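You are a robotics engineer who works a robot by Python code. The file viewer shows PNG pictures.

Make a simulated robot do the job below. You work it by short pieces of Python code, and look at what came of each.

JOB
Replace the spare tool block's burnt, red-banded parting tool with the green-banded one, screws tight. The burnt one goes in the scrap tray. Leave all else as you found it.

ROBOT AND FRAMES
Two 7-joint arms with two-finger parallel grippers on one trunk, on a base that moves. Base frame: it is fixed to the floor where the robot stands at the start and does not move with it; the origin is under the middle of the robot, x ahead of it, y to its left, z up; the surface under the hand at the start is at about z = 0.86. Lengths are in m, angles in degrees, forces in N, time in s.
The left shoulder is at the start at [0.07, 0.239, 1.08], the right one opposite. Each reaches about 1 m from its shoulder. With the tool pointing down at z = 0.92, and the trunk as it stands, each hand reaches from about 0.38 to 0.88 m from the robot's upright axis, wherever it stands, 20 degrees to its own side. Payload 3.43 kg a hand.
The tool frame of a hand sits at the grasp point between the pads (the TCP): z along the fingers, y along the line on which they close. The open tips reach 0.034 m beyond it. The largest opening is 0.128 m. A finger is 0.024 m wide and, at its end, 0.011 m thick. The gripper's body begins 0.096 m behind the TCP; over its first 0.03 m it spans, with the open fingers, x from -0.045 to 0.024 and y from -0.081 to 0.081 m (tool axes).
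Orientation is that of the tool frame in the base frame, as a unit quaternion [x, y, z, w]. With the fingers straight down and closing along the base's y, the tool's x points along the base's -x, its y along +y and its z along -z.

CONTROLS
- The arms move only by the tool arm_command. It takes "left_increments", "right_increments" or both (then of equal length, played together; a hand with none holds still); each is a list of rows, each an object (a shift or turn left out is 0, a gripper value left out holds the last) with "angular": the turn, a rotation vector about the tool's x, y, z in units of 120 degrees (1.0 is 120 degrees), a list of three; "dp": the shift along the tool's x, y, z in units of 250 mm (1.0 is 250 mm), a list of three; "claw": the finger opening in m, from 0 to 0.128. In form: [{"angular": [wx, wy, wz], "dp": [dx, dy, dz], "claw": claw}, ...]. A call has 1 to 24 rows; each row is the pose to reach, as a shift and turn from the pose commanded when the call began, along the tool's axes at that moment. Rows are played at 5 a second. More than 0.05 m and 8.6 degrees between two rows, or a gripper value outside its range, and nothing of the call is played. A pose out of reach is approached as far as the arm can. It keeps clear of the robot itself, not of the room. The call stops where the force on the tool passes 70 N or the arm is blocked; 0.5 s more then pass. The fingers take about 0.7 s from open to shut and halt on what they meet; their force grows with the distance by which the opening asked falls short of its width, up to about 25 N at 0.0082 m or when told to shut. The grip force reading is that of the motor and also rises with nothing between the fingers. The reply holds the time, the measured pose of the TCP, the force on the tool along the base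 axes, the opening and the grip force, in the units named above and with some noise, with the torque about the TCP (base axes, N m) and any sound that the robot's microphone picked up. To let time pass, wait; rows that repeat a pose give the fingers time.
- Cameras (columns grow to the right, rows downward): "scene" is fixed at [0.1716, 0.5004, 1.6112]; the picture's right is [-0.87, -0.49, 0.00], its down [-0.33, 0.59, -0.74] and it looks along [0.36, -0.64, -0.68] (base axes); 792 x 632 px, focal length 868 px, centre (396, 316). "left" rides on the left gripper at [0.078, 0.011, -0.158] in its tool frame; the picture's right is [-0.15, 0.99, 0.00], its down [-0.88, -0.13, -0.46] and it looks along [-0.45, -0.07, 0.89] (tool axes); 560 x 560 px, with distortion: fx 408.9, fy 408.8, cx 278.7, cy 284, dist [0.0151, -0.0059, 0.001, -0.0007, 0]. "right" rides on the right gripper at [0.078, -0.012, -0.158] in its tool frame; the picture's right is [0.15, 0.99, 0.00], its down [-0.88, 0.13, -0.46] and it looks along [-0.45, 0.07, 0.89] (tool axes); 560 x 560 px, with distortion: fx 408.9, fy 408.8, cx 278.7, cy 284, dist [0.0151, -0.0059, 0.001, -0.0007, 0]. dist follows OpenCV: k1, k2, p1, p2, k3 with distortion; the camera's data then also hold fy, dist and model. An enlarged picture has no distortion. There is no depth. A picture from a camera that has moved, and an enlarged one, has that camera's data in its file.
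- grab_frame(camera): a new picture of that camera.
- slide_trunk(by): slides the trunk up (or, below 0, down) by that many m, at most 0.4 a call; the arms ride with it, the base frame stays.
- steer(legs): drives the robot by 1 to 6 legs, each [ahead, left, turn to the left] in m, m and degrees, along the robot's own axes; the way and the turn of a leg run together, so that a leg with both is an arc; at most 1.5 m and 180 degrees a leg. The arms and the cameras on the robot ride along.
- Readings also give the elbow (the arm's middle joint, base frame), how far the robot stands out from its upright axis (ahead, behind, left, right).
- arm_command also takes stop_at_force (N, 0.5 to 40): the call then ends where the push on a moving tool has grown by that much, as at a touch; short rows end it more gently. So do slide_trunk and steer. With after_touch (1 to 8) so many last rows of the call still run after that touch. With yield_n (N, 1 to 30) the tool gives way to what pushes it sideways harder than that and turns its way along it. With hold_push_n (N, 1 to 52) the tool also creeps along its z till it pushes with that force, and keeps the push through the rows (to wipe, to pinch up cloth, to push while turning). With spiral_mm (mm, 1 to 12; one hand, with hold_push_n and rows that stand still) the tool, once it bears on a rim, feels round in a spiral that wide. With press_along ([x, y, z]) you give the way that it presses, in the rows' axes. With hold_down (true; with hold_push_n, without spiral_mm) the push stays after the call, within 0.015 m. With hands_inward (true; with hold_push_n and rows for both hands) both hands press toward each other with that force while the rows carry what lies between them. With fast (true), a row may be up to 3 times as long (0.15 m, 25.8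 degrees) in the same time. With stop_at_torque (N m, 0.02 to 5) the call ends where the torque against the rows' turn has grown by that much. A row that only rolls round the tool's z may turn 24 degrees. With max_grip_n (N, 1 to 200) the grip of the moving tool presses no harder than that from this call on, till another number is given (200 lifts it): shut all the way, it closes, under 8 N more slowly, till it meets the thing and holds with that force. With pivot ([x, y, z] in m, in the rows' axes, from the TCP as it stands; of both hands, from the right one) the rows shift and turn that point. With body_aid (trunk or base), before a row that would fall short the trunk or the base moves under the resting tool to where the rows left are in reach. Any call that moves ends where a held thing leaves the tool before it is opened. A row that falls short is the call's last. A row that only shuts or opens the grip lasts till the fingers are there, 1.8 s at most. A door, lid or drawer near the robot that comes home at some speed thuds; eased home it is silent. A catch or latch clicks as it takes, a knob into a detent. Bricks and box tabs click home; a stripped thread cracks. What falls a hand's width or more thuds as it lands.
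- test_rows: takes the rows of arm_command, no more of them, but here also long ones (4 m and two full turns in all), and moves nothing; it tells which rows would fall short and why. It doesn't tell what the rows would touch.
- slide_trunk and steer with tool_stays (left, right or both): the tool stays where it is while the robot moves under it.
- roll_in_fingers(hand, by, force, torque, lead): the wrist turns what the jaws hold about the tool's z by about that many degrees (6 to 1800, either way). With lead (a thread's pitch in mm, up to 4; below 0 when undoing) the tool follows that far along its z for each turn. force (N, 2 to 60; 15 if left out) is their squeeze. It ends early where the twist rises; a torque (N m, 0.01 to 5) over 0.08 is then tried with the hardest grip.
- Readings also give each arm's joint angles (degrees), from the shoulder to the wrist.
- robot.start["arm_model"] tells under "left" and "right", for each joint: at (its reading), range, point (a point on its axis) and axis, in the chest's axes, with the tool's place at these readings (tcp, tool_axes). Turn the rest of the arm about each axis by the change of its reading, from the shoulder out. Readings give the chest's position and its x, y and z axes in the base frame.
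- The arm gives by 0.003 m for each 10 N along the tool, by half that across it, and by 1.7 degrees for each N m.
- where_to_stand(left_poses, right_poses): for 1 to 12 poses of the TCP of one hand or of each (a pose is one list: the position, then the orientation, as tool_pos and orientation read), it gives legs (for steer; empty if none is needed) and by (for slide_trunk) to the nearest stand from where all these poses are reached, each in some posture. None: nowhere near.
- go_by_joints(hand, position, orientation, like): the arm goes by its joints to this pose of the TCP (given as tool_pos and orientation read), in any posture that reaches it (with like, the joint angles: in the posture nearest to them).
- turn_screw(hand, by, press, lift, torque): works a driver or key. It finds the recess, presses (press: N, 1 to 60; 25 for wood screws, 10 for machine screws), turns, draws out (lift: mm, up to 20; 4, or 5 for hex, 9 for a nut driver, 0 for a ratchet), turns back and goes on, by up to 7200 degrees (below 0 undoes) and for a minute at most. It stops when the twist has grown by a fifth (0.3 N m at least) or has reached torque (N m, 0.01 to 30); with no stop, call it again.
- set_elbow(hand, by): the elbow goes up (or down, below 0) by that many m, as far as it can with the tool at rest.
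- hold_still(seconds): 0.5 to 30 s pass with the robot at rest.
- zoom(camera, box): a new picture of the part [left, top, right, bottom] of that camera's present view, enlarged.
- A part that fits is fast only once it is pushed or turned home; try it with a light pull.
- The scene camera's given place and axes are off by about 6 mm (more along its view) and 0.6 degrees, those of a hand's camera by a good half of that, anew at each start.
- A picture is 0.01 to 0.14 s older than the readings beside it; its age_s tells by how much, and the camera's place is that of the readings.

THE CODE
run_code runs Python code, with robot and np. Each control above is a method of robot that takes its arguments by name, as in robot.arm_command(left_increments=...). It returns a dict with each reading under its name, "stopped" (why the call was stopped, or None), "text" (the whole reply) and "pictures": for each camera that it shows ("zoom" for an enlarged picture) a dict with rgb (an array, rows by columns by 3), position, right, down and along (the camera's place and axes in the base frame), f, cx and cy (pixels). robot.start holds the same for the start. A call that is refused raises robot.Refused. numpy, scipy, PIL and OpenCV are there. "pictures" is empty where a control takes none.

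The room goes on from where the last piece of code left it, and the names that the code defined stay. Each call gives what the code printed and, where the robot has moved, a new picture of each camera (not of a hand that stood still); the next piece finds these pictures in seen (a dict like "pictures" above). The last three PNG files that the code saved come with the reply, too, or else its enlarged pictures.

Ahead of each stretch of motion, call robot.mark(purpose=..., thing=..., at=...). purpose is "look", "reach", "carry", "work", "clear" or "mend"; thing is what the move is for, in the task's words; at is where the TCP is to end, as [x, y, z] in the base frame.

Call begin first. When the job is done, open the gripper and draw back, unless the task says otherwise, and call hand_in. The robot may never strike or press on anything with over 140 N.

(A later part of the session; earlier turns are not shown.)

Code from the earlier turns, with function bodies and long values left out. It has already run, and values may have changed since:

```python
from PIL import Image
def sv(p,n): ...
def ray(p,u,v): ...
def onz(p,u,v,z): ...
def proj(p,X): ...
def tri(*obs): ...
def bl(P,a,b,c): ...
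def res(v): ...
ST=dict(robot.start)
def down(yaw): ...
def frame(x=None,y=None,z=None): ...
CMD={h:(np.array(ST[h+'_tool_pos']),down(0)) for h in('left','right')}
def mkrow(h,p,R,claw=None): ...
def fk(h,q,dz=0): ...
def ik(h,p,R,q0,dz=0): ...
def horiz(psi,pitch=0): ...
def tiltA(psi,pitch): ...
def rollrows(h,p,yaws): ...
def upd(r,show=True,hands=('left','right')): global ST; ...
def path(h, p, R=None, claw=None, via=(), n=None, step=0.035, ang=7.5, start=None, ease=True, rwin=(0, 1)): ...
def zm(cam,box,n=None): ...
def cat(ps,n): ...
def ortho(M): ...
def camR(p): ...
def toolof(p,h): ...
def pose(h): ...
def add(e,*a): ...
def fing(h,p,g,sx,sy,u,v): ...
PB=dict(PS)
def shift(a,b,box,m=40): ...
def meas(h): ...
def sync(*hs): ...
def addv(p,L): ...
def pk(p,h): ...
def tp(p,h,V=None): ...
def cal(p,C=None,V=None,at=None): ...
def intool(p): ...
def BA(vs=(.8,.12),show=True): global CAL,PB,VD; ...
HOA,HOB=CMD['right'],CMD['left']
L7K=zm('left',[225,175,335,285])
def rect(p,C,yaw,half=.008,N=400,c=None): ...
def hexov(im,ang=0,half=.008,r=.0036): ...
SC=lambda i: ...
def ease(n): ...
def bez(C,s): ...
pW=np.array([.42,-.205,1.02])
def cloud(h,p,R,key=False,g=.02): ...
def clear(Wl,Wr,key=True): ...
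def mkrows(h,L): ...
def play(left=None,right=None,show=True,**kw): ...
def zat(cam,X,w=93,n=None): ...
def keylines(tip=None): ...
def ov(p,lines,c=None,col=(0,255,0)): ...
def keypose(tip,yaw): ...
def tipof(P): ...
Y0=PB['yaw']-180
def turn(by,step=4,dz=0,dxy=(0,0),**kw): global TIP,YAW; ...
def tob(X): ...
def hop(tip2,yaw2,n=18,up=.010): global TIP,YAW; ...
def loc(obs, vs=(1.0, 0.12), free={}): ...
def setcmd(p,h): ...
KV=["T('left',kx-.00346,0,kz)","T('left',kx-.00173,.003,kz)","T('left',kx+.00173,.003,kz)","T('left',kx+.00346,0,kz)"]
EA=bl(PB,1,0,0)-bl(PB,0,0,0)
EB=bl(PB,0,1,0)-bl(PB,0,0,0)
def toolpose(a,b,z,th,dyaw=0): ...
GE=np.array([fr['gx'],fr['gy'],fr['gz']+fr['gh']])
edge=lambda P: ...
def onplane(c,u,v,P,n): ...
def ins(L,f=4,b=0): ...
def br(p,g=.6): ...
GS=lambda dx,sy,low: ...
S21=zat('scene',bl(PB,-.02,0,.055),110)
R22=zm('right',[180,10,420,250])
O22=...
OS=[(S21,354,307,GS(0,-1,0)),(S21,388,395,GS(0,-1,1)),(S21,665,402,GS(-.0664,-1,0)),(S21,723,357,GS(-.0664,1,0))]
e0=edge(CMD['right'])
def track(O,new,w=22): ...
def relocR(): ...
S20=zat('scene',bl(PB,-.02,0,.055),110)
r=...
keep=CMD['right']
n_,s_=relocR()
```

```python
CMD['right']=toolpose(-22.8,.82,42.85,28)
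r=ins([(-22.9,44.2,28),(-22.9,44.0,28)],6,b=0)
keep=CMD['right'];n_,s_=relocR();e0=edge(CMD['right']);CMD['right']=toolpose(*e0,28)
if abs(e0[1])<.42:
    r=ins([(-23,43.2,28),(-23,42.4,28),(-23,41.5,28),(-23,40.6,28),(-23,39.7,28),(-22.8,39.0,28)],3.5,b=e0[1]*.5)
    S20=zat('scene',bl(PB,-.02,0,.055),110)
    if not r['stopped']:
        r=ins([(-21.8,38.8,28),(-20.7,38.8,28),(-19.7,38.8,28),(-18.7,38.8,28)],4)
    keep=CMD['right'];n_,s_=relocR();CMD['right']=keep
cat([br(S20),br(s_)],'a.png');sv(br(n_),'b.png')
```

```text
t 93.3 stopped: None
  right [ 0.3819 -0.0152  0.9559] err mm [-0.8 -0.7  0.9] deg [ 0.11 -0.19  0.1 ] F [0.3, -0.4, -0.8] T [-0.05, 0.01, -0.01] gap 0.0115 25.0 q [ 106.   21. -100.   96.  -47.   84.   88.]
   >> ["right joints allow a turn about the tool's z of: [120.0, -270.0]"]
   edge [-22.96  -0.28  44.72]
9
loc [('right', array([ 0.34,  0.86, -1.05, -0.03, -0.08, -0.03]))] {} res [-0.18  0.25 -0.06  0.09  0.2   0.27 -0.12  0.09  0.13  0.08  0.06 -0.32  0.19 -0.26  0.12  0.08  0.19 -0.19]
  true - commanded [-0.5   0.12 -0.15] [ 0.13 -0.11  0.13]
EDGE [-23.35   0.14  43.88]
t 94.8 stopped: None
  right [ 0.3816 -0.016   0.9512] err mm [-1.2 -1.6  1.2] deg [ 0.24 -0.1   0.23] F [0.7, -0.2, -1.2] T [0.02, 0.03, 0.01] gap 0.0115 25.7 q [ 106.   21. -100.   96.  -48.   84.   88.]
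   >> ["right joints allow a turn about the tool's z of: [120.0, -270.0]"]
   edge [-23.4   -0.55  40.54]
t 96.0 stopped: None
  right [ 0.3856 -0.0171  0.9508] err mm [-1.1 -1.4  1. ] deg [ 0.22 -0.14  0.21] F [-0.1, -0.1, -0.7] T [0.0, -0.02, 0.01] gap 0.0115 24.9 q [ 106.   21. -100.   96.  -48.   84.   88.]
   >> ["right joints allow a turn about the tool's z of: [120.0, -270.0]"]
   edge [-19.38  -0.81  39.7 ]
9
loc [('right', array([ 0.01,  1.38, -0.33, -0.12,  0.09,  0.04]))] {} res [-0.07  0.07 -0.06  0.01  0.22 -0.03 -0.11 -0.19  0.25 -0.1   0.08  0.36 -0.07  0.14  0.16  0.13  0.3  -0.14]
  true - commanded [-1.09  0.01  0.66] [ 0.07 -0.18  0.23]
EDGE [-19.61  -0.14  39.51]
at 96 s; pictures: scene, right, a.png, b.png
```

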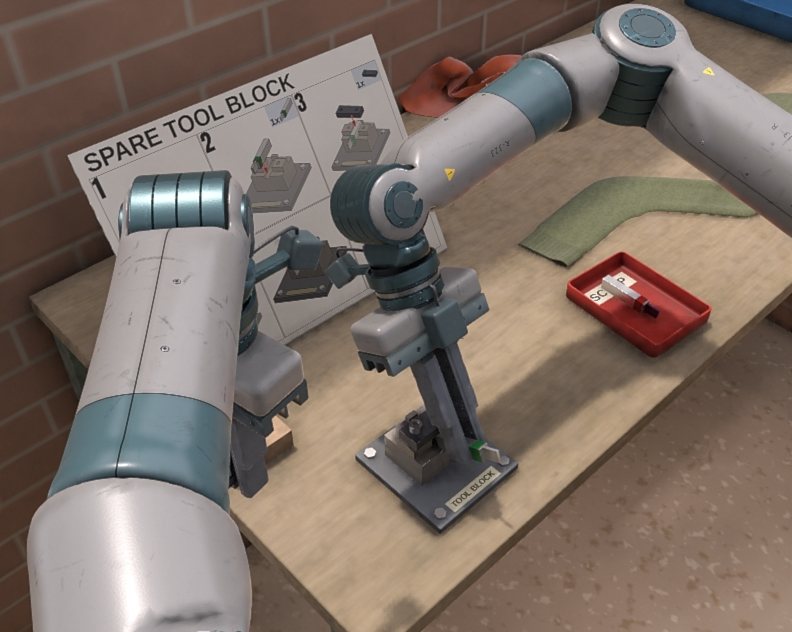

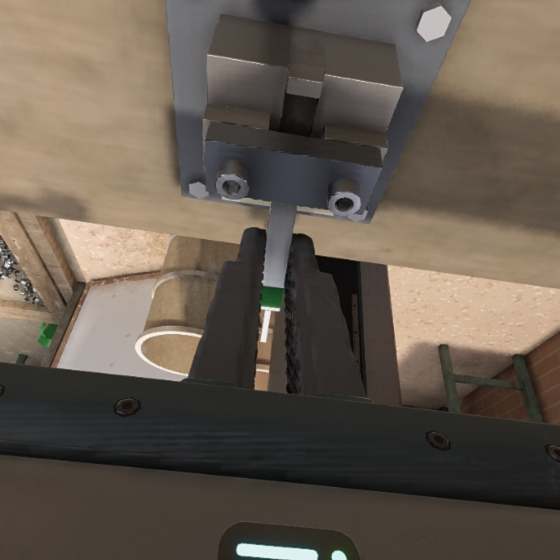

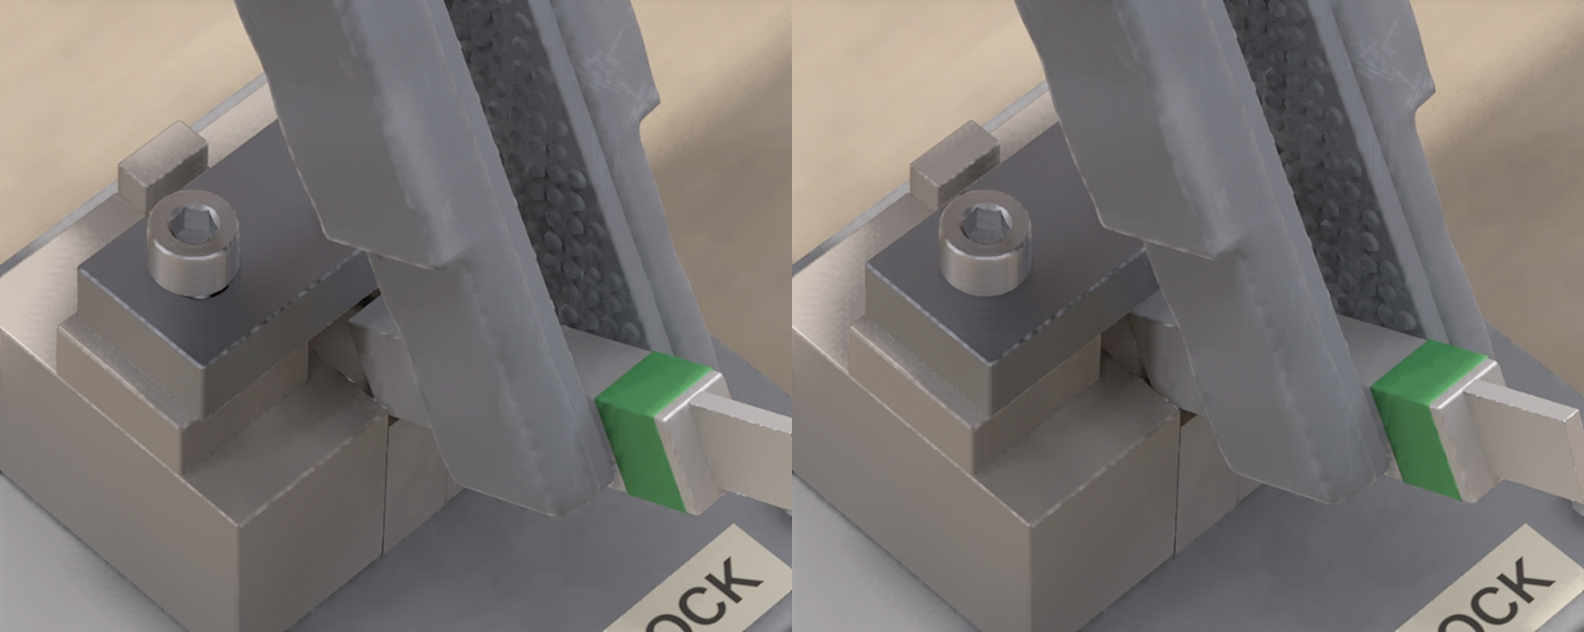

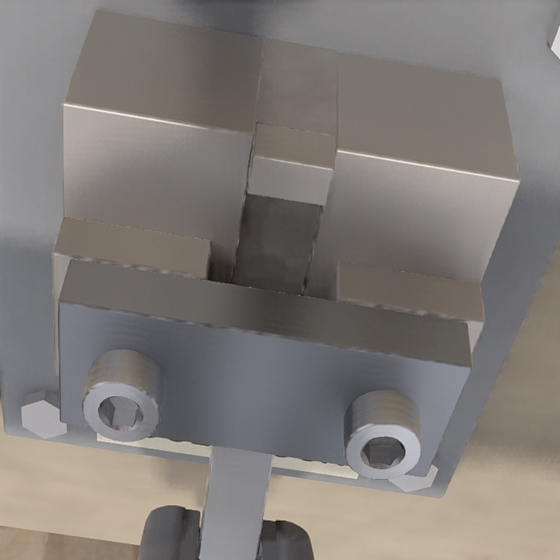

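```python
CMD['right']=toolpose(-19.6,-.1,39.4,28)
r=ins([(-18.5,39,28),(-17.2,39,28),(-16.3,39,26.5),(-15.4,39,24.5),(-14.5,39,22),(-13.5,39,19)],5)
S20=zat('scene',bl(PB,-.02,0,.055),110)
if not r['stopped']:
    r=ins([(-12.6,39,16),(-11.6,39,13),(-10.6,39,10),(-9.6,39,7),(-8.5,39,4),(-7.4,39.1,2),(-6,39.2,.5)],5)
S21=zat('scene',bl(PB,-.02,0,.055),110);R23=zat('right',bl(PB,-.015,0,.05),260);cat([br(S20),br(S21)],'a.png');sv(br(R23),'b.png')
```

```text
t 97.8 stopped: None
  right [ 0.3843 -0.0161  0.9479] err mm [ 0.  -1.1  1.3] deg [ 0.52 -0.2  -0.01] F [-1.0, 1.3, 1.7] T [0.03, 0.03, 0.03] gap 0.0115 24.8 q [ 109.   21. -102.  102.  -54.   80.   92.]
   >> ["right joints allow a turn about the tool's z of: [120.0, -280.0]"]
   edge [-13.27  -0.13  40.23]
t 99.8 stopped: None
  right [ 0.3772 -0.0144  0.9381] err mm [-1.2 -1.4  2. ] deg [ 0.21 -0.02  0.02] F [-1.6, 0.5, 0.7] T [-0.06, -0.02, -0.02] gap 0.0115 24.4 q [ 116.   18. -106.  113.  -69.   74.  106.]
   >> ["right joints allow a turn about the tool's z of: [100.0, -280.0]"]
   edge [-6.68 -0.52 39.5 ]
at 100 s; pictures: scene, right, a.png, b.png
```

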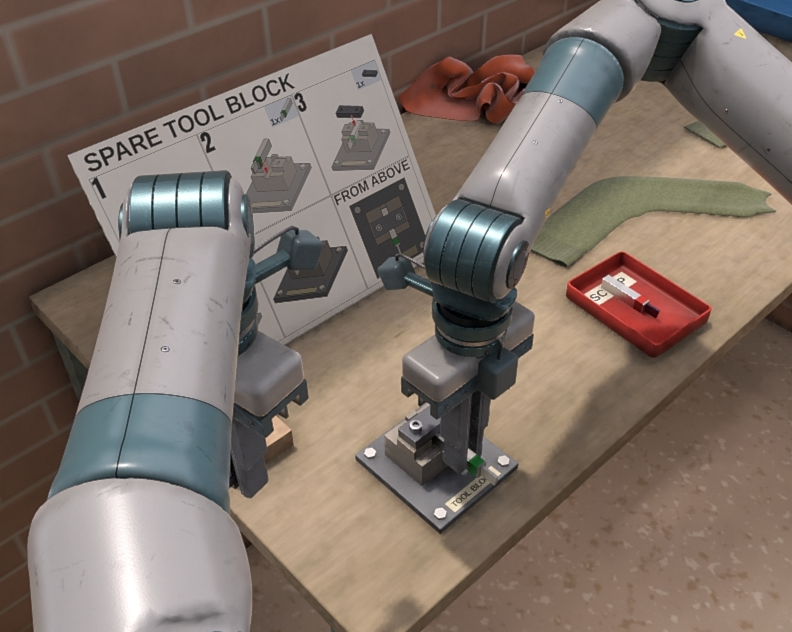

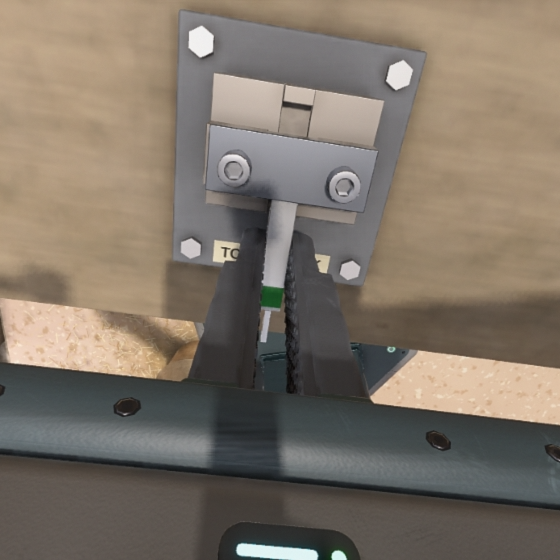

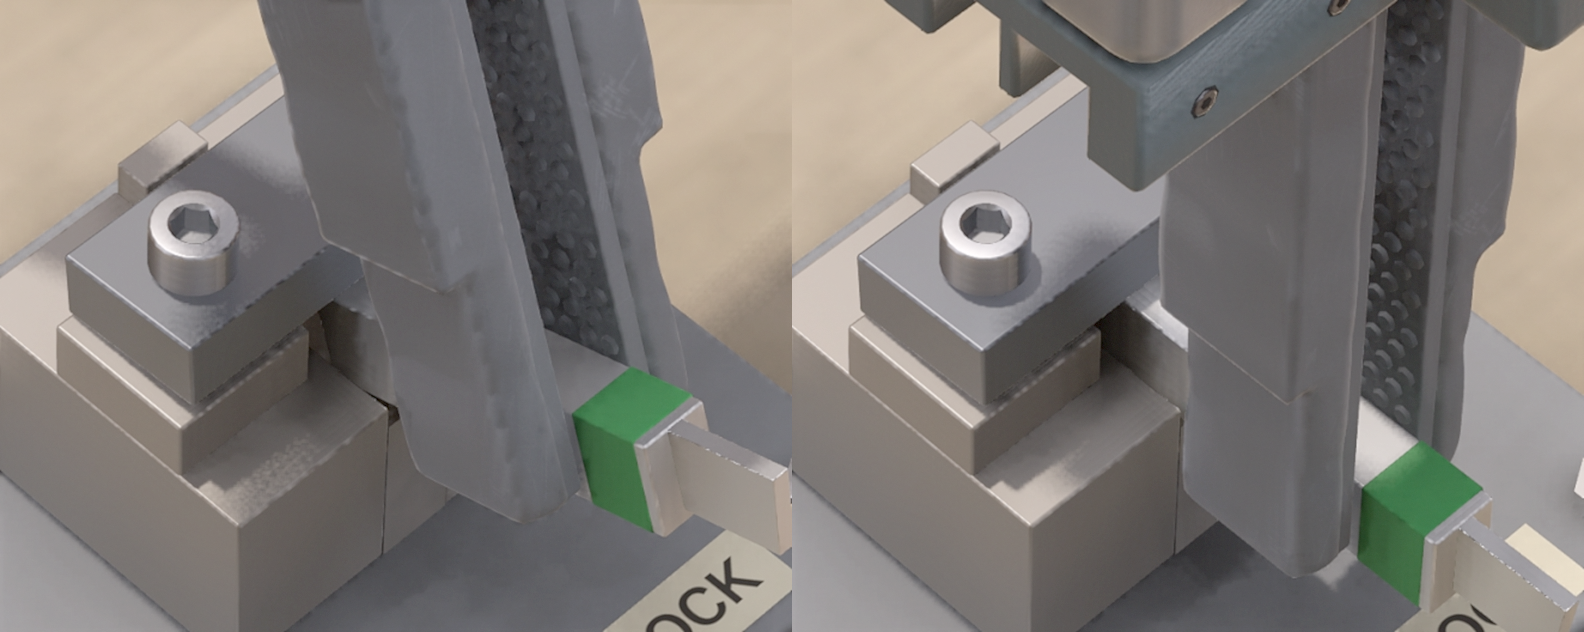

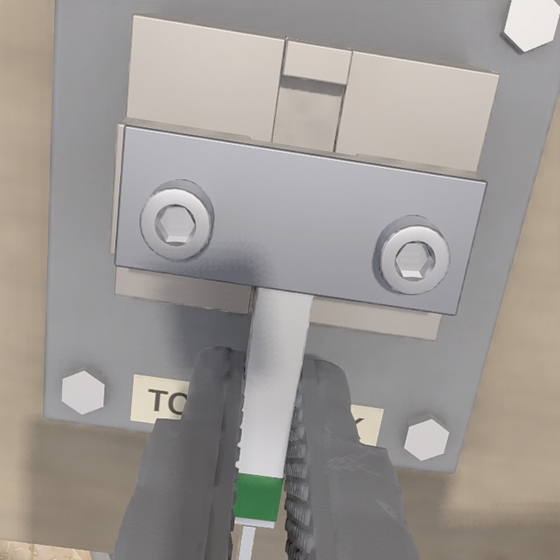

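```python
loc([(R23,135,16,'B(bb,bw,bz)'),(R23,499,74,'B(bb,-bw,bz)'),(R23,115,293,'B(bf,bw,bz)'),(R23,437,339,'B(bf,-bw,bz)'),(R23,83,392,'B(qf,qw,qz)'),(R23,426,440,'B(qf,-qw,qz)'),(R23,175,223,'B(0,sy,hz+.001)'),(R23,415,260,'B(0,-sy,hz+.001)')])
keep=CMD['right'];setcmd(R23,'right');e0=edge(CMD['right']);print(e0);CMD['right']=toolpose(e0[0],0,39.2,.5)
Image.fromarray(np.hstack([hexov(rect(R23,SC(i)+[0,0,.001],PB['yaw']),276) for i in (1,2)])).save('b.png')
r=ins([(-4.5,39.3,.2),(-2,39.3,0),(0,39.3,0),(1.3,39.3,0)],5)
if not r['stopped']:
    P1=toolpose(1.3,0,39.3,0);P2=toolpose(1.3-24,0,39.3,0)
    r=play(right=[(*P1,.019)]+path('right',P2[0],claw=.019,n=3)+[(*P2,.019),(*P2,0)])
    S20=zat('scene',bl(PB,-.02,0,.055),110);R24=zat('right',bl(PB,-.015,0,.05),260);cat([br(R24),br(S20)],'a.png')
```

```text
loc [('right', array([ 0.71,  0.84, -1.88,  0.03,  0.01, -0.16]))] {} res [-0.17 -0.3   0.05  0.03  0.16  0.2  -0.51  0.22  0.16  0.09  0.12 -0.16  0.19  0.06 -0.02 -0.17]
  true - commanded [-0.46 -0.54  0.14] [ 0.24 -0.04  0.18]
[-6.3  -0.37 39.31]
t 101.0 stopped: None
  right [ 0.3851 -0.017   0.9363] err mm [ 0.1 -1.8  0.4] deg [ 0.2  -0.06  0.24] F [0.0, -0.5, -0.7] T [0.0, 0.05, 0.03] gap 0.0115 24.8 q [ 116.   18. -106.  113.  -70.   74.  106.]
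   >> ["right joints allow a turn about the tool's z of: [100.0, -280.0]"]
   edge [ 2.19 -0.85 39.32]
t 102.8 stopped: None
  right [ 0.3631 -0.0088  0.9366] err mm [ 1.  -0.9  0.8] deg [ 0.17 -0.03  0.17] F [-0.2, 0.0, 1.0] T [-0.01, 0.02, -0.02] gap 0.0115 24.6 q [ 116.   17. -105.  116.  -70.   74.  110.]
   >> ["right joints allow a turn about the tool's z of: [100.0, -280.0]"]
at 103 s; pictures: scene, right, b.png, a.png
```

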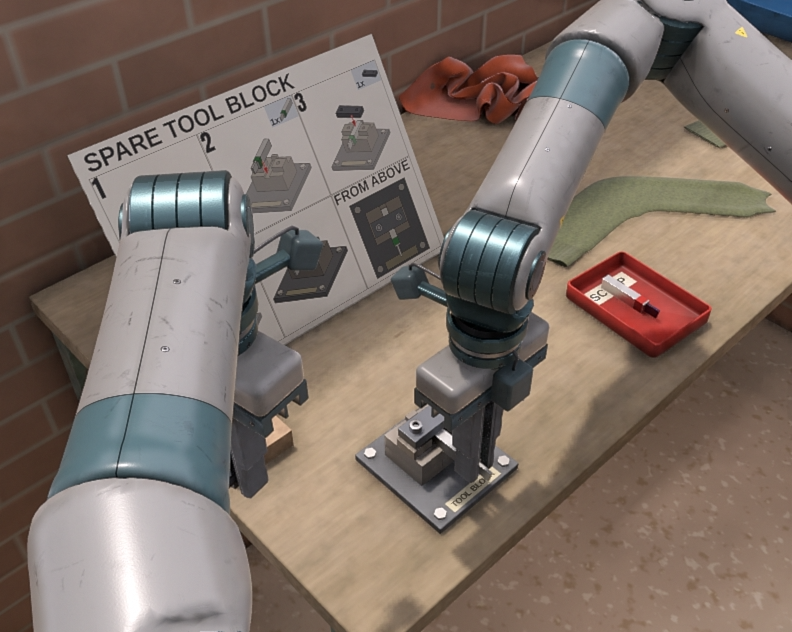

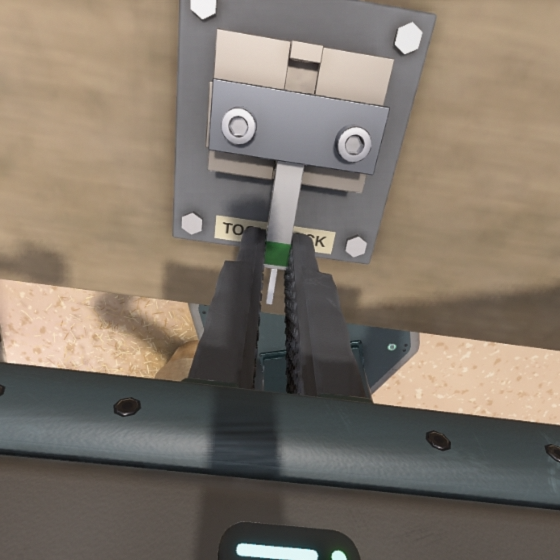

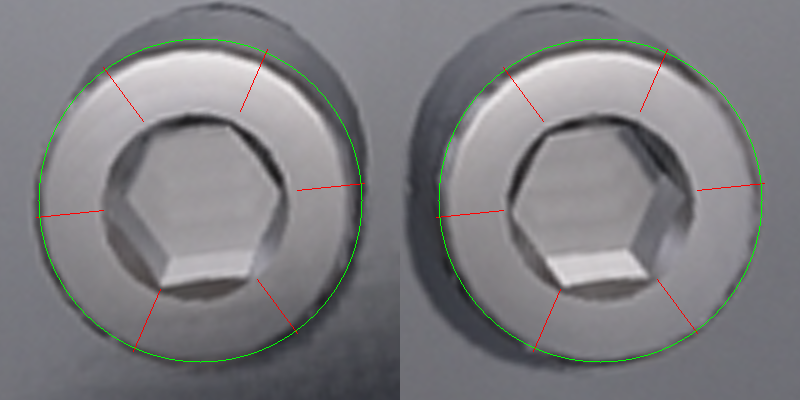

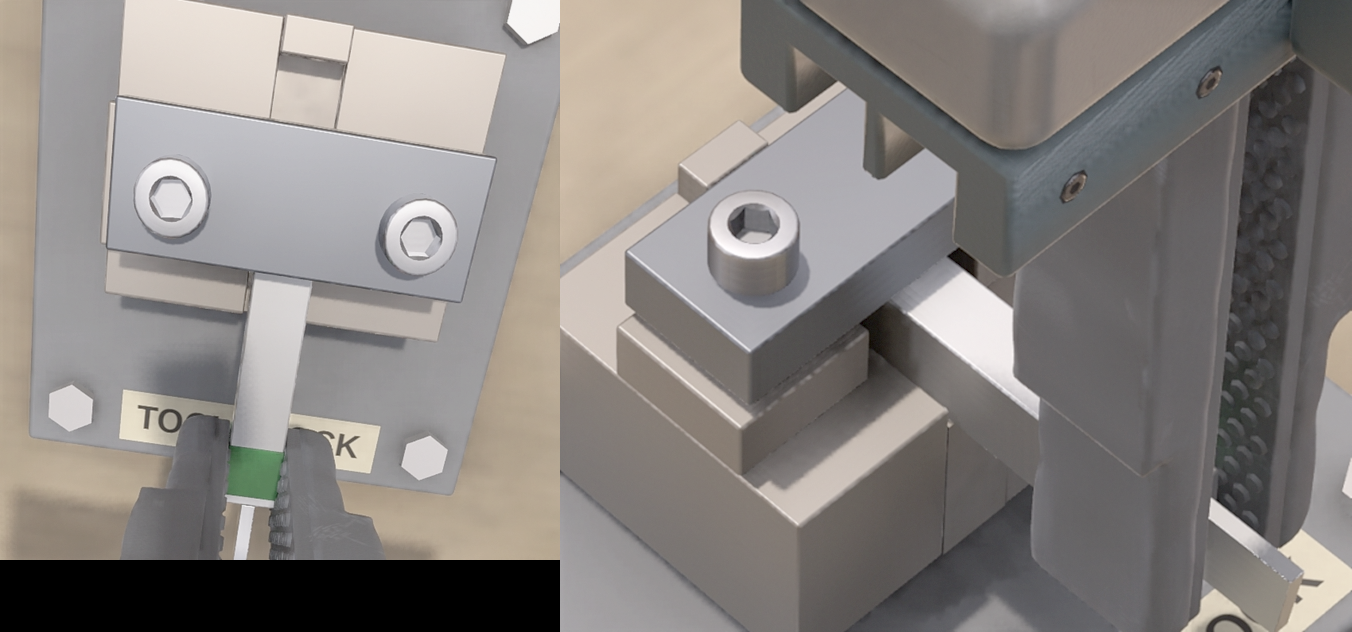

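```python
GE=GE+[.024,0,0]
robot.mark(purpose='work',thing='green-banded parting tool',at=toolpose(25,0,39.3,0)[0].tolist())
r=ins([(a,39.3,0) for a in (4,8,12,16,19.5,22,23.4,24.4,25.2,25.8)],6)
S20=zat('scene',bl(PB,-.005,0,.055),110);R24=zat('right',bl(PB,-.005,0,.05),220);R24b=zat('right',bl(PB,.022,0,.052),93);cat([R24,R24b,S20],'a.png')
```

```text
t 105.2 stopped: None
  right [ 0.3849 -0.0153  0.9366] err mm [-0.6 -0.   0.8] deg [0.2  0.07 0.22] F [-2.6, 0.6, -0.2] T [0.02, 0.08, 0.0] gap 0.0115 24.8 q [ 116.   18. -106.  112.  -69.   74.  105.]
   >> ["right joints allow a turn about the tool's z of: [100.0, -280.0]"]
   edge [25.07  0.06 39.12]
at 105 s; pictures: scene, right, a.png
```

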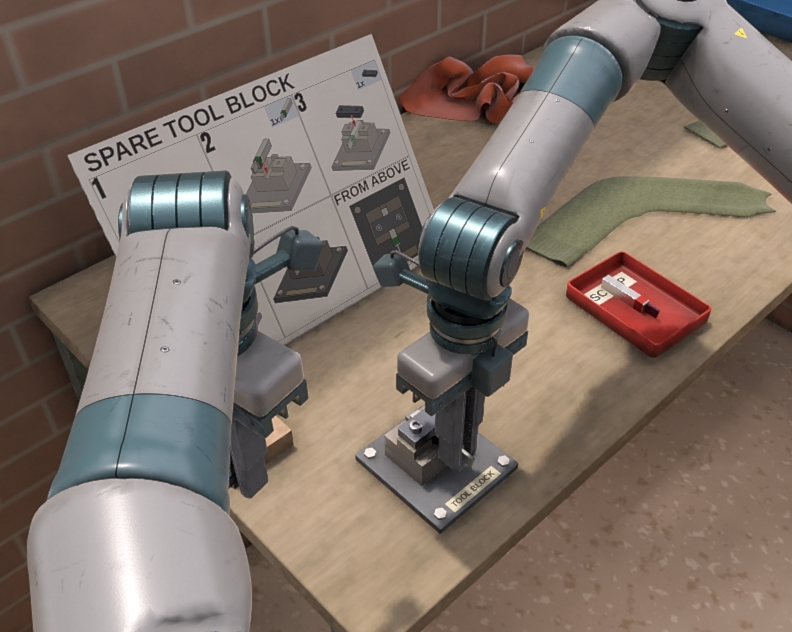

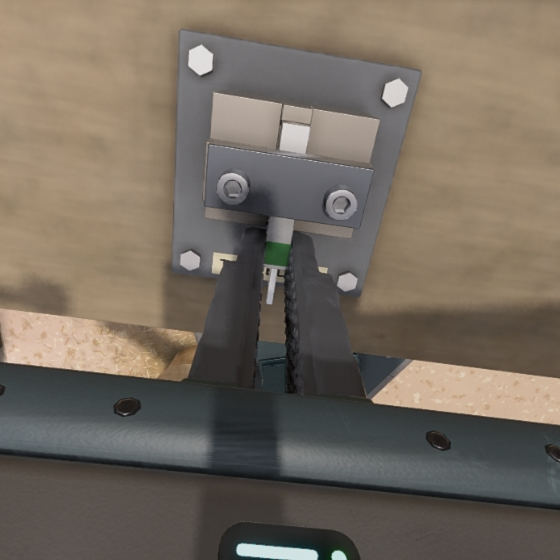

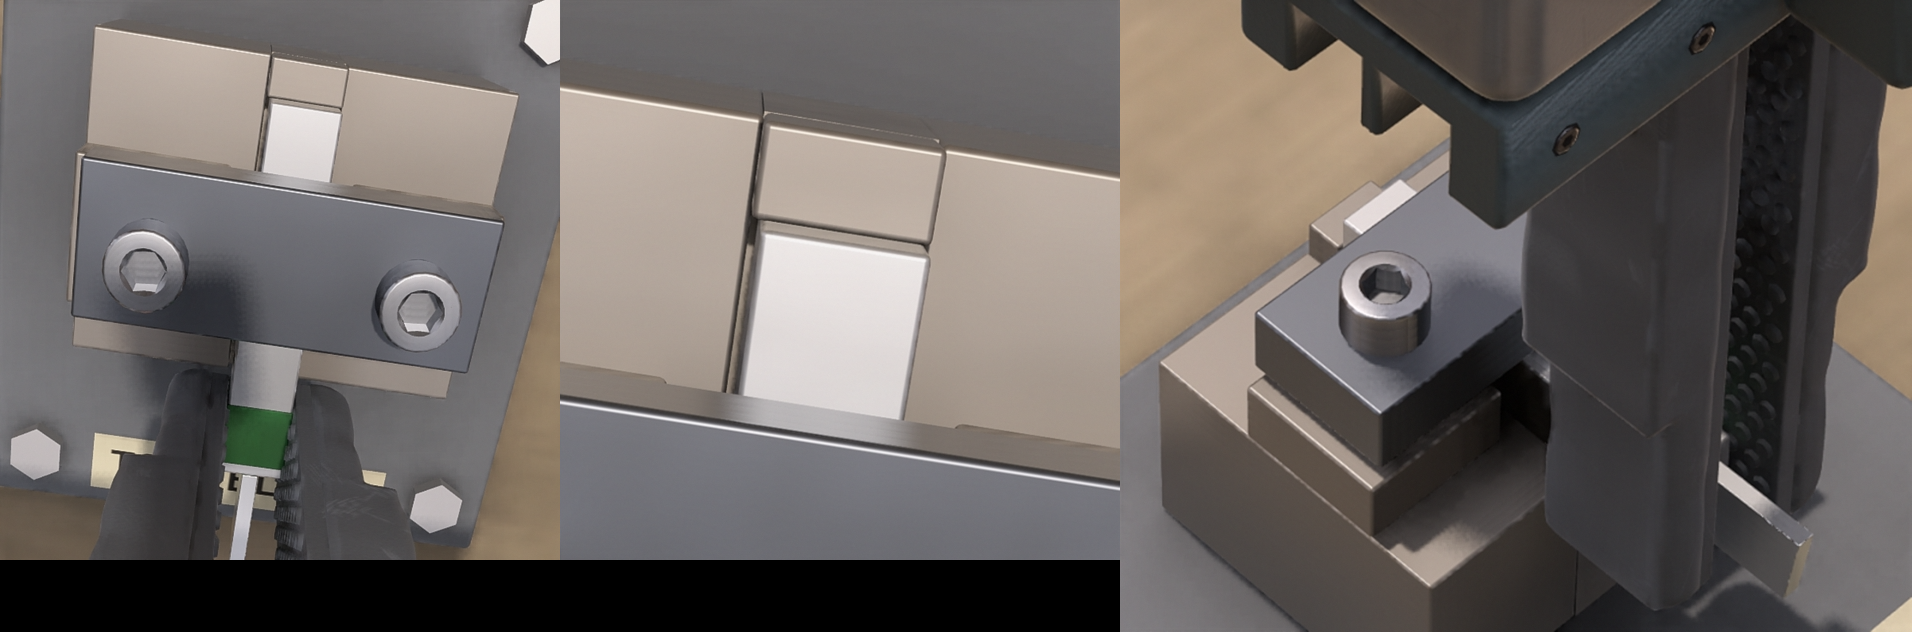

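```python
p,R=CMD['right'];PC=bl(PB,0,-.0235,.0475+.034);RC=down(PB['yaw']-90)
W=[(p-EA*.0008,R,.022),(p-EA*.002+[0,0,.006],R,.022)]
W+=path('right',PC+[0,0,.036],RC,claw=.04,start=W[-1][:2],via=[p-EA*.004+[0,0,.05],p+[0,0,.056],PC+[0,0,.055]],rwin=(.2,1),ang=8.4)
W+=[(PC+[0,0,d],RC,.04) for d in (.024,.011,.003,0)]
cl=clear([CMD['left']]*len(W),W);print(len(W),min(cl));print([tob(w[0]-[0,0,.034]).round().tolist() for w in W])
t=robot.test_rows(right_increments=mkrows('right',W[:24]))['text'];print(t)
if len(W)<=24 and min(cl)>20 and t.startswith('every'):
    robot.mark(purpose='reach',thing='clamp bar',at=PC.tolist())
    r=play(right=W)
    if not r['stopped'] and np.linalg.norm(ST['right_wrist_force'])<3:
        robot.mark(purpose='work',thing='clamp bar',at=PC.tolist())
        r=play(right=[(PC,RC,.020)])
    S20=zat('scene',bl(PB,-.005,0,.055),110);R24=zat('right',bl(PB,-.005,0,.05),220);cat([R24,S20],'a.png')
```

```text
24 5
[[-39.0, 0.0, 42.0], [-40.0, 0.0, 48.0], [-40.0, -0.0, 54.0], [-40.0, -0.0, 60.0], [-40.0, -0.0, 66.0], [-40.0, -0.0, 71.0], [-39.0, -1.0, 77.0], [-38.0, -2.0, 82.0], [-35.0, -3.0, 87.0], [-32.0, -5.0, 91.0], [-27.0, -7.0, 93.0], [-22.0, -10.0, 95.0], [-17.0, -13.0, 96.0], [-13.0, -16.0, 95.0], [-8.0, -18.0, 94.0], [-5.0, -20.0, 93.0], [-3.0, -22.0, 91.0], [-1.0, -23.0, 88.0], [-0.0, -23.0, 86.0], [0.0, -24.0, 84.0], [0.0, -24.0, 72.0], [0.0, -24.0, 58.0], [0.0, -24.0, 50.0], [0.0, -24.0, 48.0]]
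every row is in reach
at 105 s; pictures: scene
```

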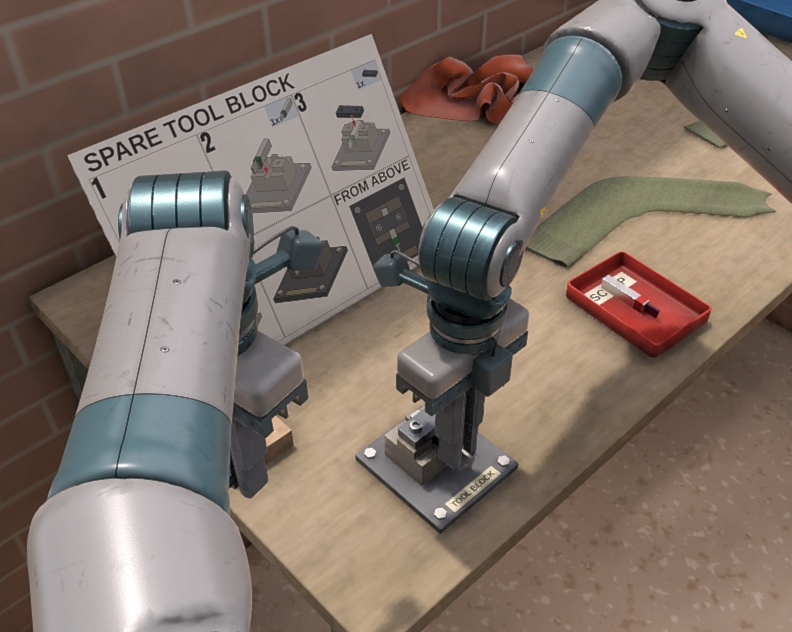

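```python
W=[(p-EA*.0008,R,.022),(p-EA*.002+[0,0,.006],R,.022)]
pin=PC+[0,0,.034]-EB*.022
W+=path('right',pin,RC,claw=.04,start=W[-1][:2],via=[p-EA*.004+[0,0,.05],p+[0,0,.048]-EB*.02,pin+[0,0,.008]-EB*.005],rwin=(.2,1),n=17)
W+=[(PC+[0,0,d]-EB*e,RC,.04) for d,e in ((.024,.018),(.013,.012),(.005,.006),(.001,.002),(0,0))]
W0=[CMD['right']]+W;print(max(np.degrees((a[1].inv()*b[1]).magnitude()) for a,b in zip(W0,W)))
def boxd(P,lo,hi): return np.linalg.norm(np.maximum(np.maximum(np.array(lo)-P,P-np.array(hi)),0),axis=1).min()
BOX=[((-25,-36.6,0),(31.5,36.6,43.3)),((-12.7,-36.6,43),(14.1,36.6,67)),((-6.5,-28.5,66),(6.5,28.5,76)),((-42,-6,39),(31,6,55)),((-61,-1.5,41),(-41,1.5,55))]
def fclear(W):
    out=[]
    for w in W:
        g=w[2];P=np.array([[x,s*(g/2+y),z] for x in np.linspace(-.012,.012,7) for y in (0,.005,.011) for z in np.linspace(0,.034,9) for s in(1,-1)])
        P=np.array([tob(x) for x in w[0]+w[1].apply(P)]);out.append(round(min(boxd(P,*b) for b in BOX),1))
    return [float(x) for x in out]
cl=clear([CMD['left']]*len(W),W);fc=fclear(W);print(len(W),min(cl),fc)
t=robot.test_rows(right_increments=mkrows('right',W[:24]))['text'];print(t)
if len(W)<=24 and min(cl)>18 and min(fc[2:])>3.5 and t.startswith('every'):
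    robot.mark(purpose='reach',thing='clamp bar',at=PC.tolist())
    try: r=play(right=W)
    except robot.Refused as e: print(e);r=play(right=W,fast=True)
    if not r['stopped'] and np.linalg.norm(ST['right_wrist_force'])<3:
        robot.mark(purpose='work',thing='clamp bar',at=PC.tolist())
        r=play(right=[(PC,RC,.020)])
    S20=zat('scene',bl(PB,-.005,0,.055),110);R24=zat('right',bl(PB,-.005,0,.05),220);cat([R24,S20],'a.png')
```

```text
8.920662777860214
24 26 [1.9, 5.0, 11.3, 14.2, 15.7, 15.8, 15.0, 14.5, 12.1, 11.1, 12.8, 14.2, 15.1, 16.6, 17.1, 15.8, 15.1, 15.0, 15.4, 7.4, 5.9, 5.9, 5.2, 4.2]
every row is in reach
row 10 steps farther than a row can; nothing moved
t 110.5 stopped: None
  right [ 0.4153 -0.0502  0.943 ] err mm [ 0.6 -0.9  1.3] deg [ 0.52 -0.07 -0.25] F [0.2, -0.4, -0.2] T [-0.02, -0.02, 0.0] gap 0.0402 0.0 q [107.  24. -95. 110. -75.  86.  13.]
   >> ["right joints allow a turn about the tool's z of: [190.0, -180.0]"]
t 111.7 stopped: None
  right [ 0.4146 -0.0502  0.942 ] err mm [-0.1 -0.9  0.3] deg [ 0.48  0.05 -0.01] F [-1.1, -0.5, -0.4] T [-0.02, 0.0, 0.02] gap 0.0259 14.9 q [107.  24. -95. 110. -75.  86.  12.]
   >> ["right joints allow a turn about the tool's z of: [190.0, -180.0]"]
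at 112 s; pictures: scene, right, a.png
```

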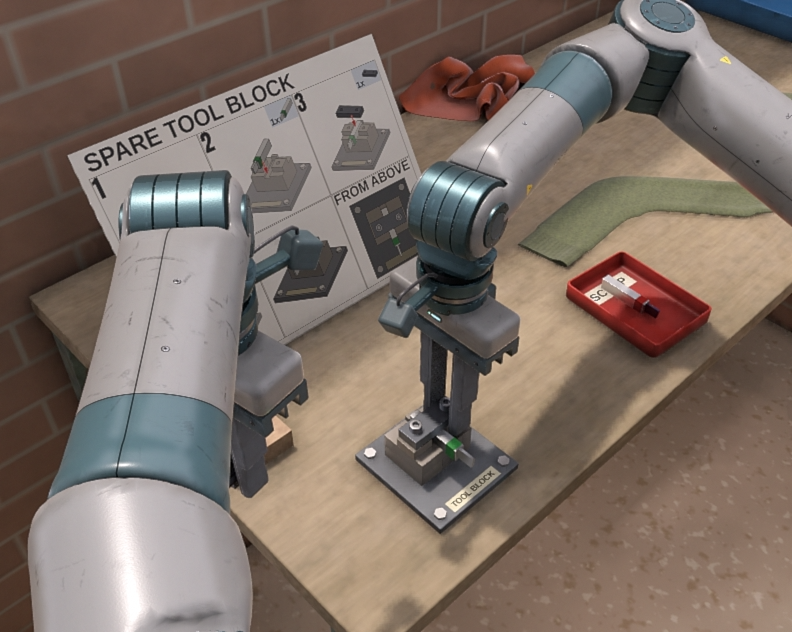

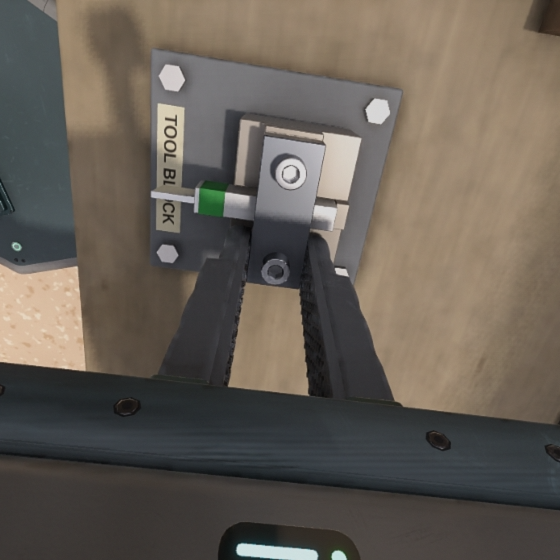

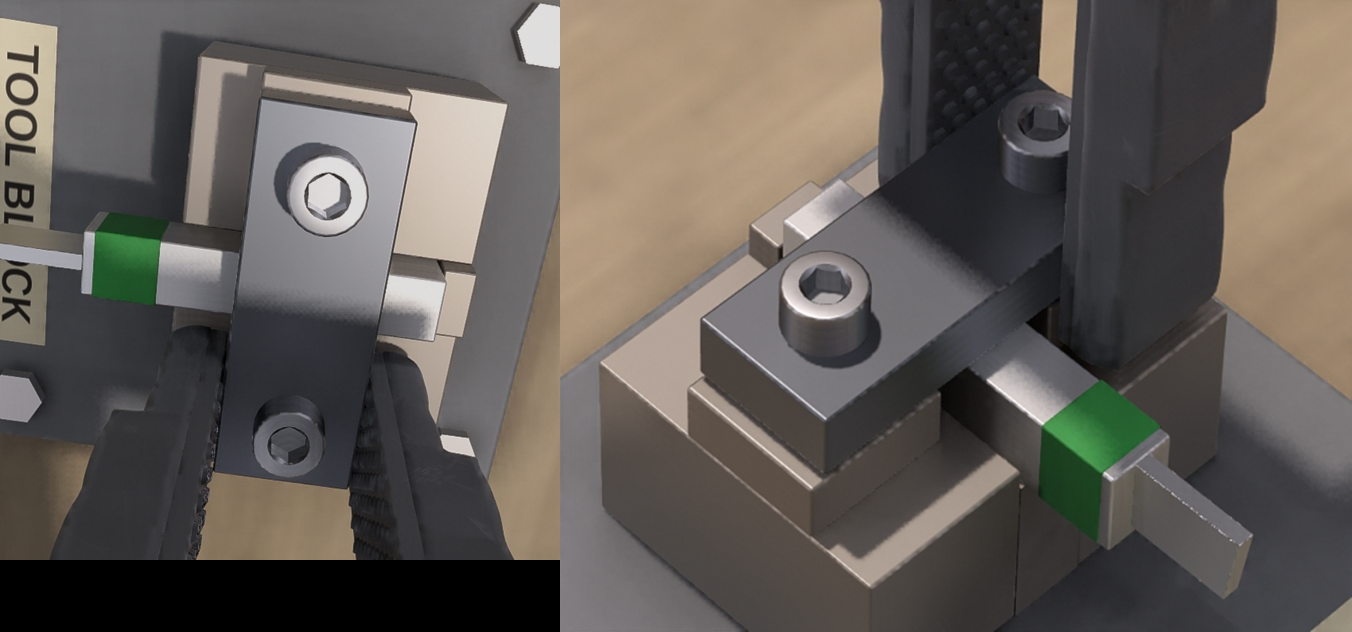

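```python
print([tob(onz(cal(S20),u,v,PB['z']+PB['c1'])) for u,v in [(142,317),(266,418)]],[tob(onz(cal(S20),u,v,PB['z']+PB['t1'])) for u,v in [(224,224),(547,480)]])
RAw=HOA[1]
Wr=[(PC,RC,.04),(PC+[0,0,.006]-EB*.003,RC,.04)]
Wr+=path('right',pW,RAw,claw=.04,start=Wr[-1][:2],via=[PC+[0,0,.06]-EB*.03,PC+[0,0,.08]-EB*.08],rwin=(.2,1),n=22)
Wr=[(a,b,.04 if i<10 else .024) for i,(a,b,_) in enumerate(Wr)]
YT=Y0+275.3;pe,Re=keypose(SC(1)+[0,0,.001+.005],YT)
Wl=[(*CMD['left'],0)]*11+path('left',pe,Re,claw=0,via=[pe+[0,0,.06]],n=13)
W0=[CMD['right']]+Wr;print(max(np.degrees((a[1].inv()*b[1]).magnitude()) for a,b in zip(W0,Wr)))
cl=clear(Wl,Wr);fc=fclear(Wr);print(cl,fc)
t=robot.test_rows(left_increments=mkrows('left',Wl),right_increments=mkrows('right',Wr))['text'];print(t)
if min(cl)>20 and min(fc)>3.5 and t.startswith('every'):
    robot.mark(purpose='reach',thing='left clamp screw',at=pe.tolist())
    r=play(left=Wl,right=Wr)
    R25=zat('right',bl(PB,0,0,.072),100);L25=zat('left',bl(PB,0,0,.06),200);S25=zat('scene',bl(PB,0,0,.075),110);cat([R25,L25,S25],'a.png')
    print(shift(L7K,zm('left',[225,175,335,285]),(245,215,295,245),15))
```

```text
[array([13.11, 33.51, 66.75]), array([-12.07,  33.49,  66.75])] [array([24.79,  5.94, 55.  ]), array([-40.53,   5.81,  55.  ])]
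7.6777714680060445
[52, 47, 43, 39, 36, 34, 33, 36, 47, 65, 88, 95, 104, 112, 110, 97, 85, 76, 71, 71, 75, 82, 91, 101] [4.2, 5.9, 5.9, 5.9, 6.0, 8.5, 13.0, 16.7, 22.4, 29.3, 34.6, 43.0, 51.6, 60.2, 68.9, 77.3, 85.3, 93.0, 100.2, 106.6, 112.6, 118.2, 123.6, 129.1]
every row is in reach
t 118.0 stopped: None
  left [0.4306 0.0014 0.9891] err mm [0.5 0.3 1.5] deg [-0.15  0.36 -0.23] F [-0.1, 0.1, 0.1] T [0.03, 0.03, 0.01] gap 0.0052 24.8 q [ 120.   16. -107.  101.  118.  -77.  155.]
  right [ 0.4214 -0.2054  1.0197] err mm [ 1.4 -0.4 -0.3] deg [ 0.57 -0.18  0.09] F [0.1, -0.3, -0.6] T [0.01, 0.03, 0.0] gap 0.024 0.0 q [  91.   66.  -73.  121.  -66.   62. -110.]
   >> ["left joints allow a turn about the tool's z of: [330.0, -50.0]", "right joints allow a turn about the tool's z of: [310.0, -60.0]"]
(array([  8, -15]), np.float32(0.93828547))
at 118 s; pictures: scene, right, left, a.png
```

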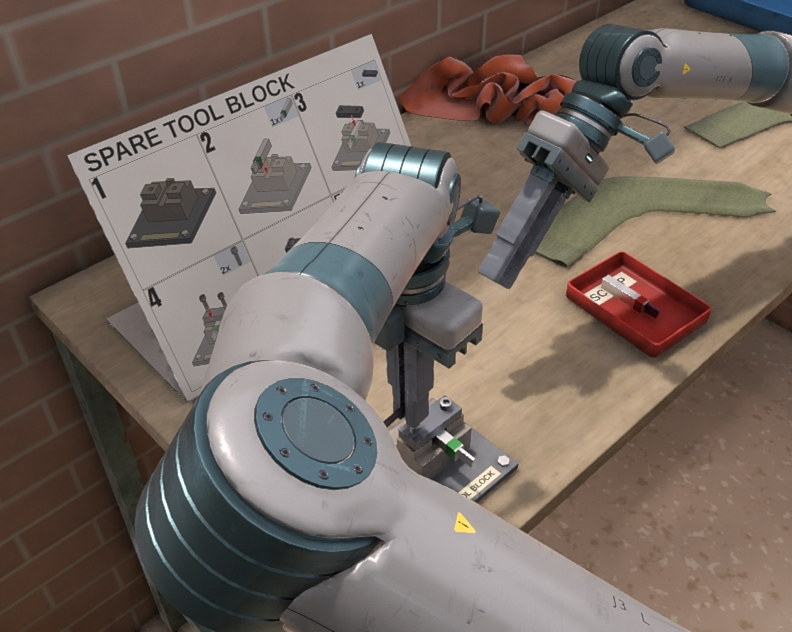

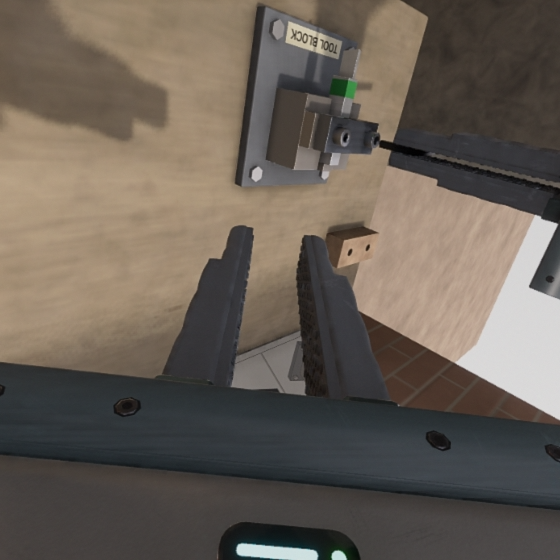

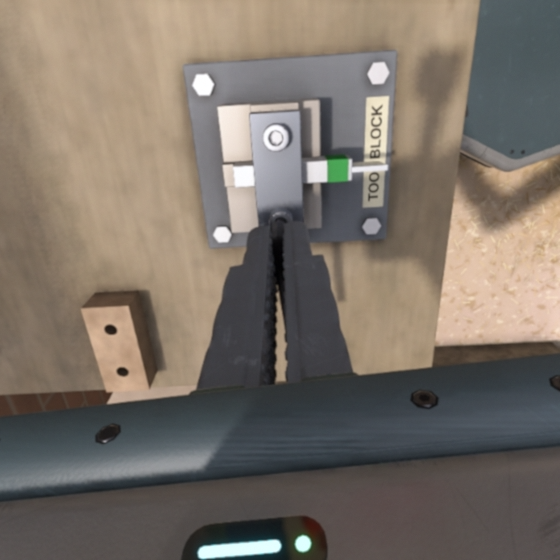

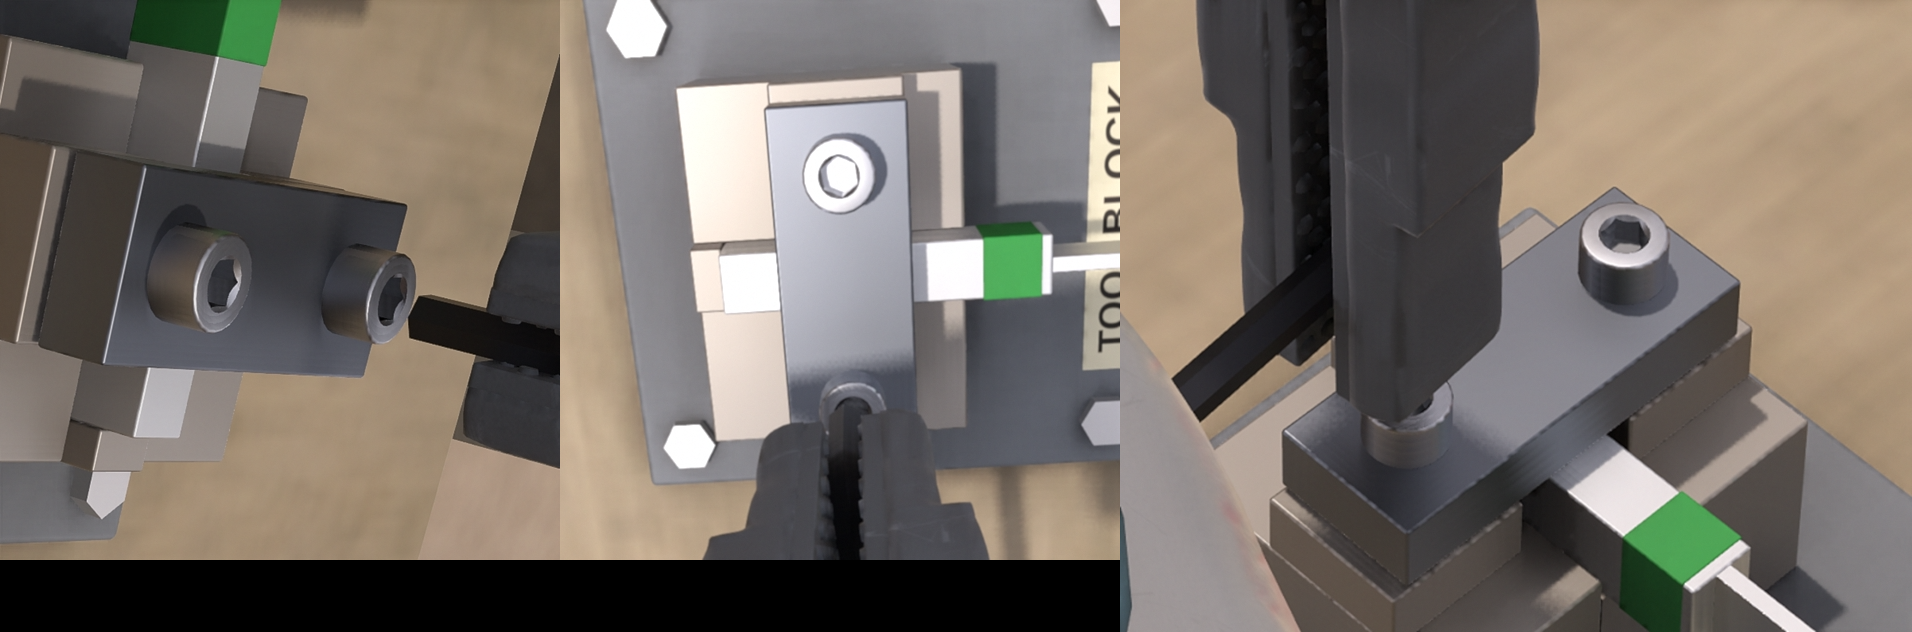

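```python
KVm="T('left',kx+.00173,-.003,kz)"
fr=loc([(L25,77,28,'B(qb,-qw,qz)'),(L25,129,445,'B(qb,qw,qz)'),(L25,117,88,'B(bb,-bw,bz)'),(L25,279,177,'B(0,-sy,hz+.001)'),(L25,406,426,'B(bf,bw,bz)'),(L25,292,396,KV[3]),
 (R25,391,298,'B(0,sy,hz+.001)'),(R25,223,284,'B(0,-sy,hz+.001)'),(R25,308,98,'B(bf,bw,bz)'),(R25,223,461,'B(bb,bw,bz)'),(R25,408,317,KV[3]),(R25,418,295,KV[2]),(R25,410,338,KVm)],free=dict(kx=(6.62,.3),kz=(46.87,.3)))
setcmd(L25,'left');e=(tipof(CMD['left'])-SC(1))*1000;print(e)
if np.linalg.norm(e[:2])<2.5:
    W=[(*keypose(SC(1)+[0,0,.001+d/1000],YT),0) for d in (3.5,1.7,.4,-.8,-2,-3.2,-4.2,-5.1)]
    robot.mark(purpose='work',thing='left clamp screw',at=W[-1][0].tolist())
    r=play(left=W,stop_at_force=4);TIP=tipof(CMD['left']);YAW=YT
    print((tipof(meas('left'))-SC(1))*1000)
    if not r['stopped']:
        r=turn(-225,13.4,stop_at_torque=.15,fast=True)
R9=zat('right',bl(PB,0,0,.072),100);S9=zat('scene',bl(PB,0,0,.075),110);L9=zat('left',bl(PB,0,0,.07),160);cat([R9,L9,S9],'a.png')
```

```text
loc [('left', array([ 0.67, -1.01, -0.13,  0.1 , -0.03, -0.12])), ('right', array([-0.79, -0.04, -1.35,  0.11,  0.07,  0.04]))] {'kx': np.float64(7.47), 'kz': np.float64(47.19)} res [-0.03  0.07  0.    0.04  0.08  0.13  0.02 -0.12 -0.12 -0.22 -1.62  0.52  0.1   0.18  0.05 -0.05 -0.04 -0.01 -0.05 -0.15 -0.05  0.03  0.08  0.03 -0.12 -0.05]
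  true - commanded [ 1.17 -0.71  1.41] [-0.14  0.26 -0.12]
[ 0.9459 -0.8231  7.4358]
t 119.9 stopped: stopped in row 7 (left hand): the force on the tool changed by as much as was asked; the commanded pose now lies on the row's line, as far along as the tool got
  left [0.4301 0.0029 0.9818] err mm [0.  1.8 4.3] deg [-0.05 -0.09 -0.04] F [0.5, -2.6, -0.8] T [-0.1, 0.0, 0.03] gap 0.0052 25.6 q [ 120.   16. -108.  102.  117.  -76.  156.]
   >> ["left joints allow a turn about the tool's z of: [330.0, -50.0]", "stopped in row 7 (left hand): the force on the tool changed by as much as was asked; the commanded pose now lies on the row's line, as far along as the tool got"]
[-0.1202  1.2658 -0.4666]
at 120 s; pictures: scene, left, a.png
```

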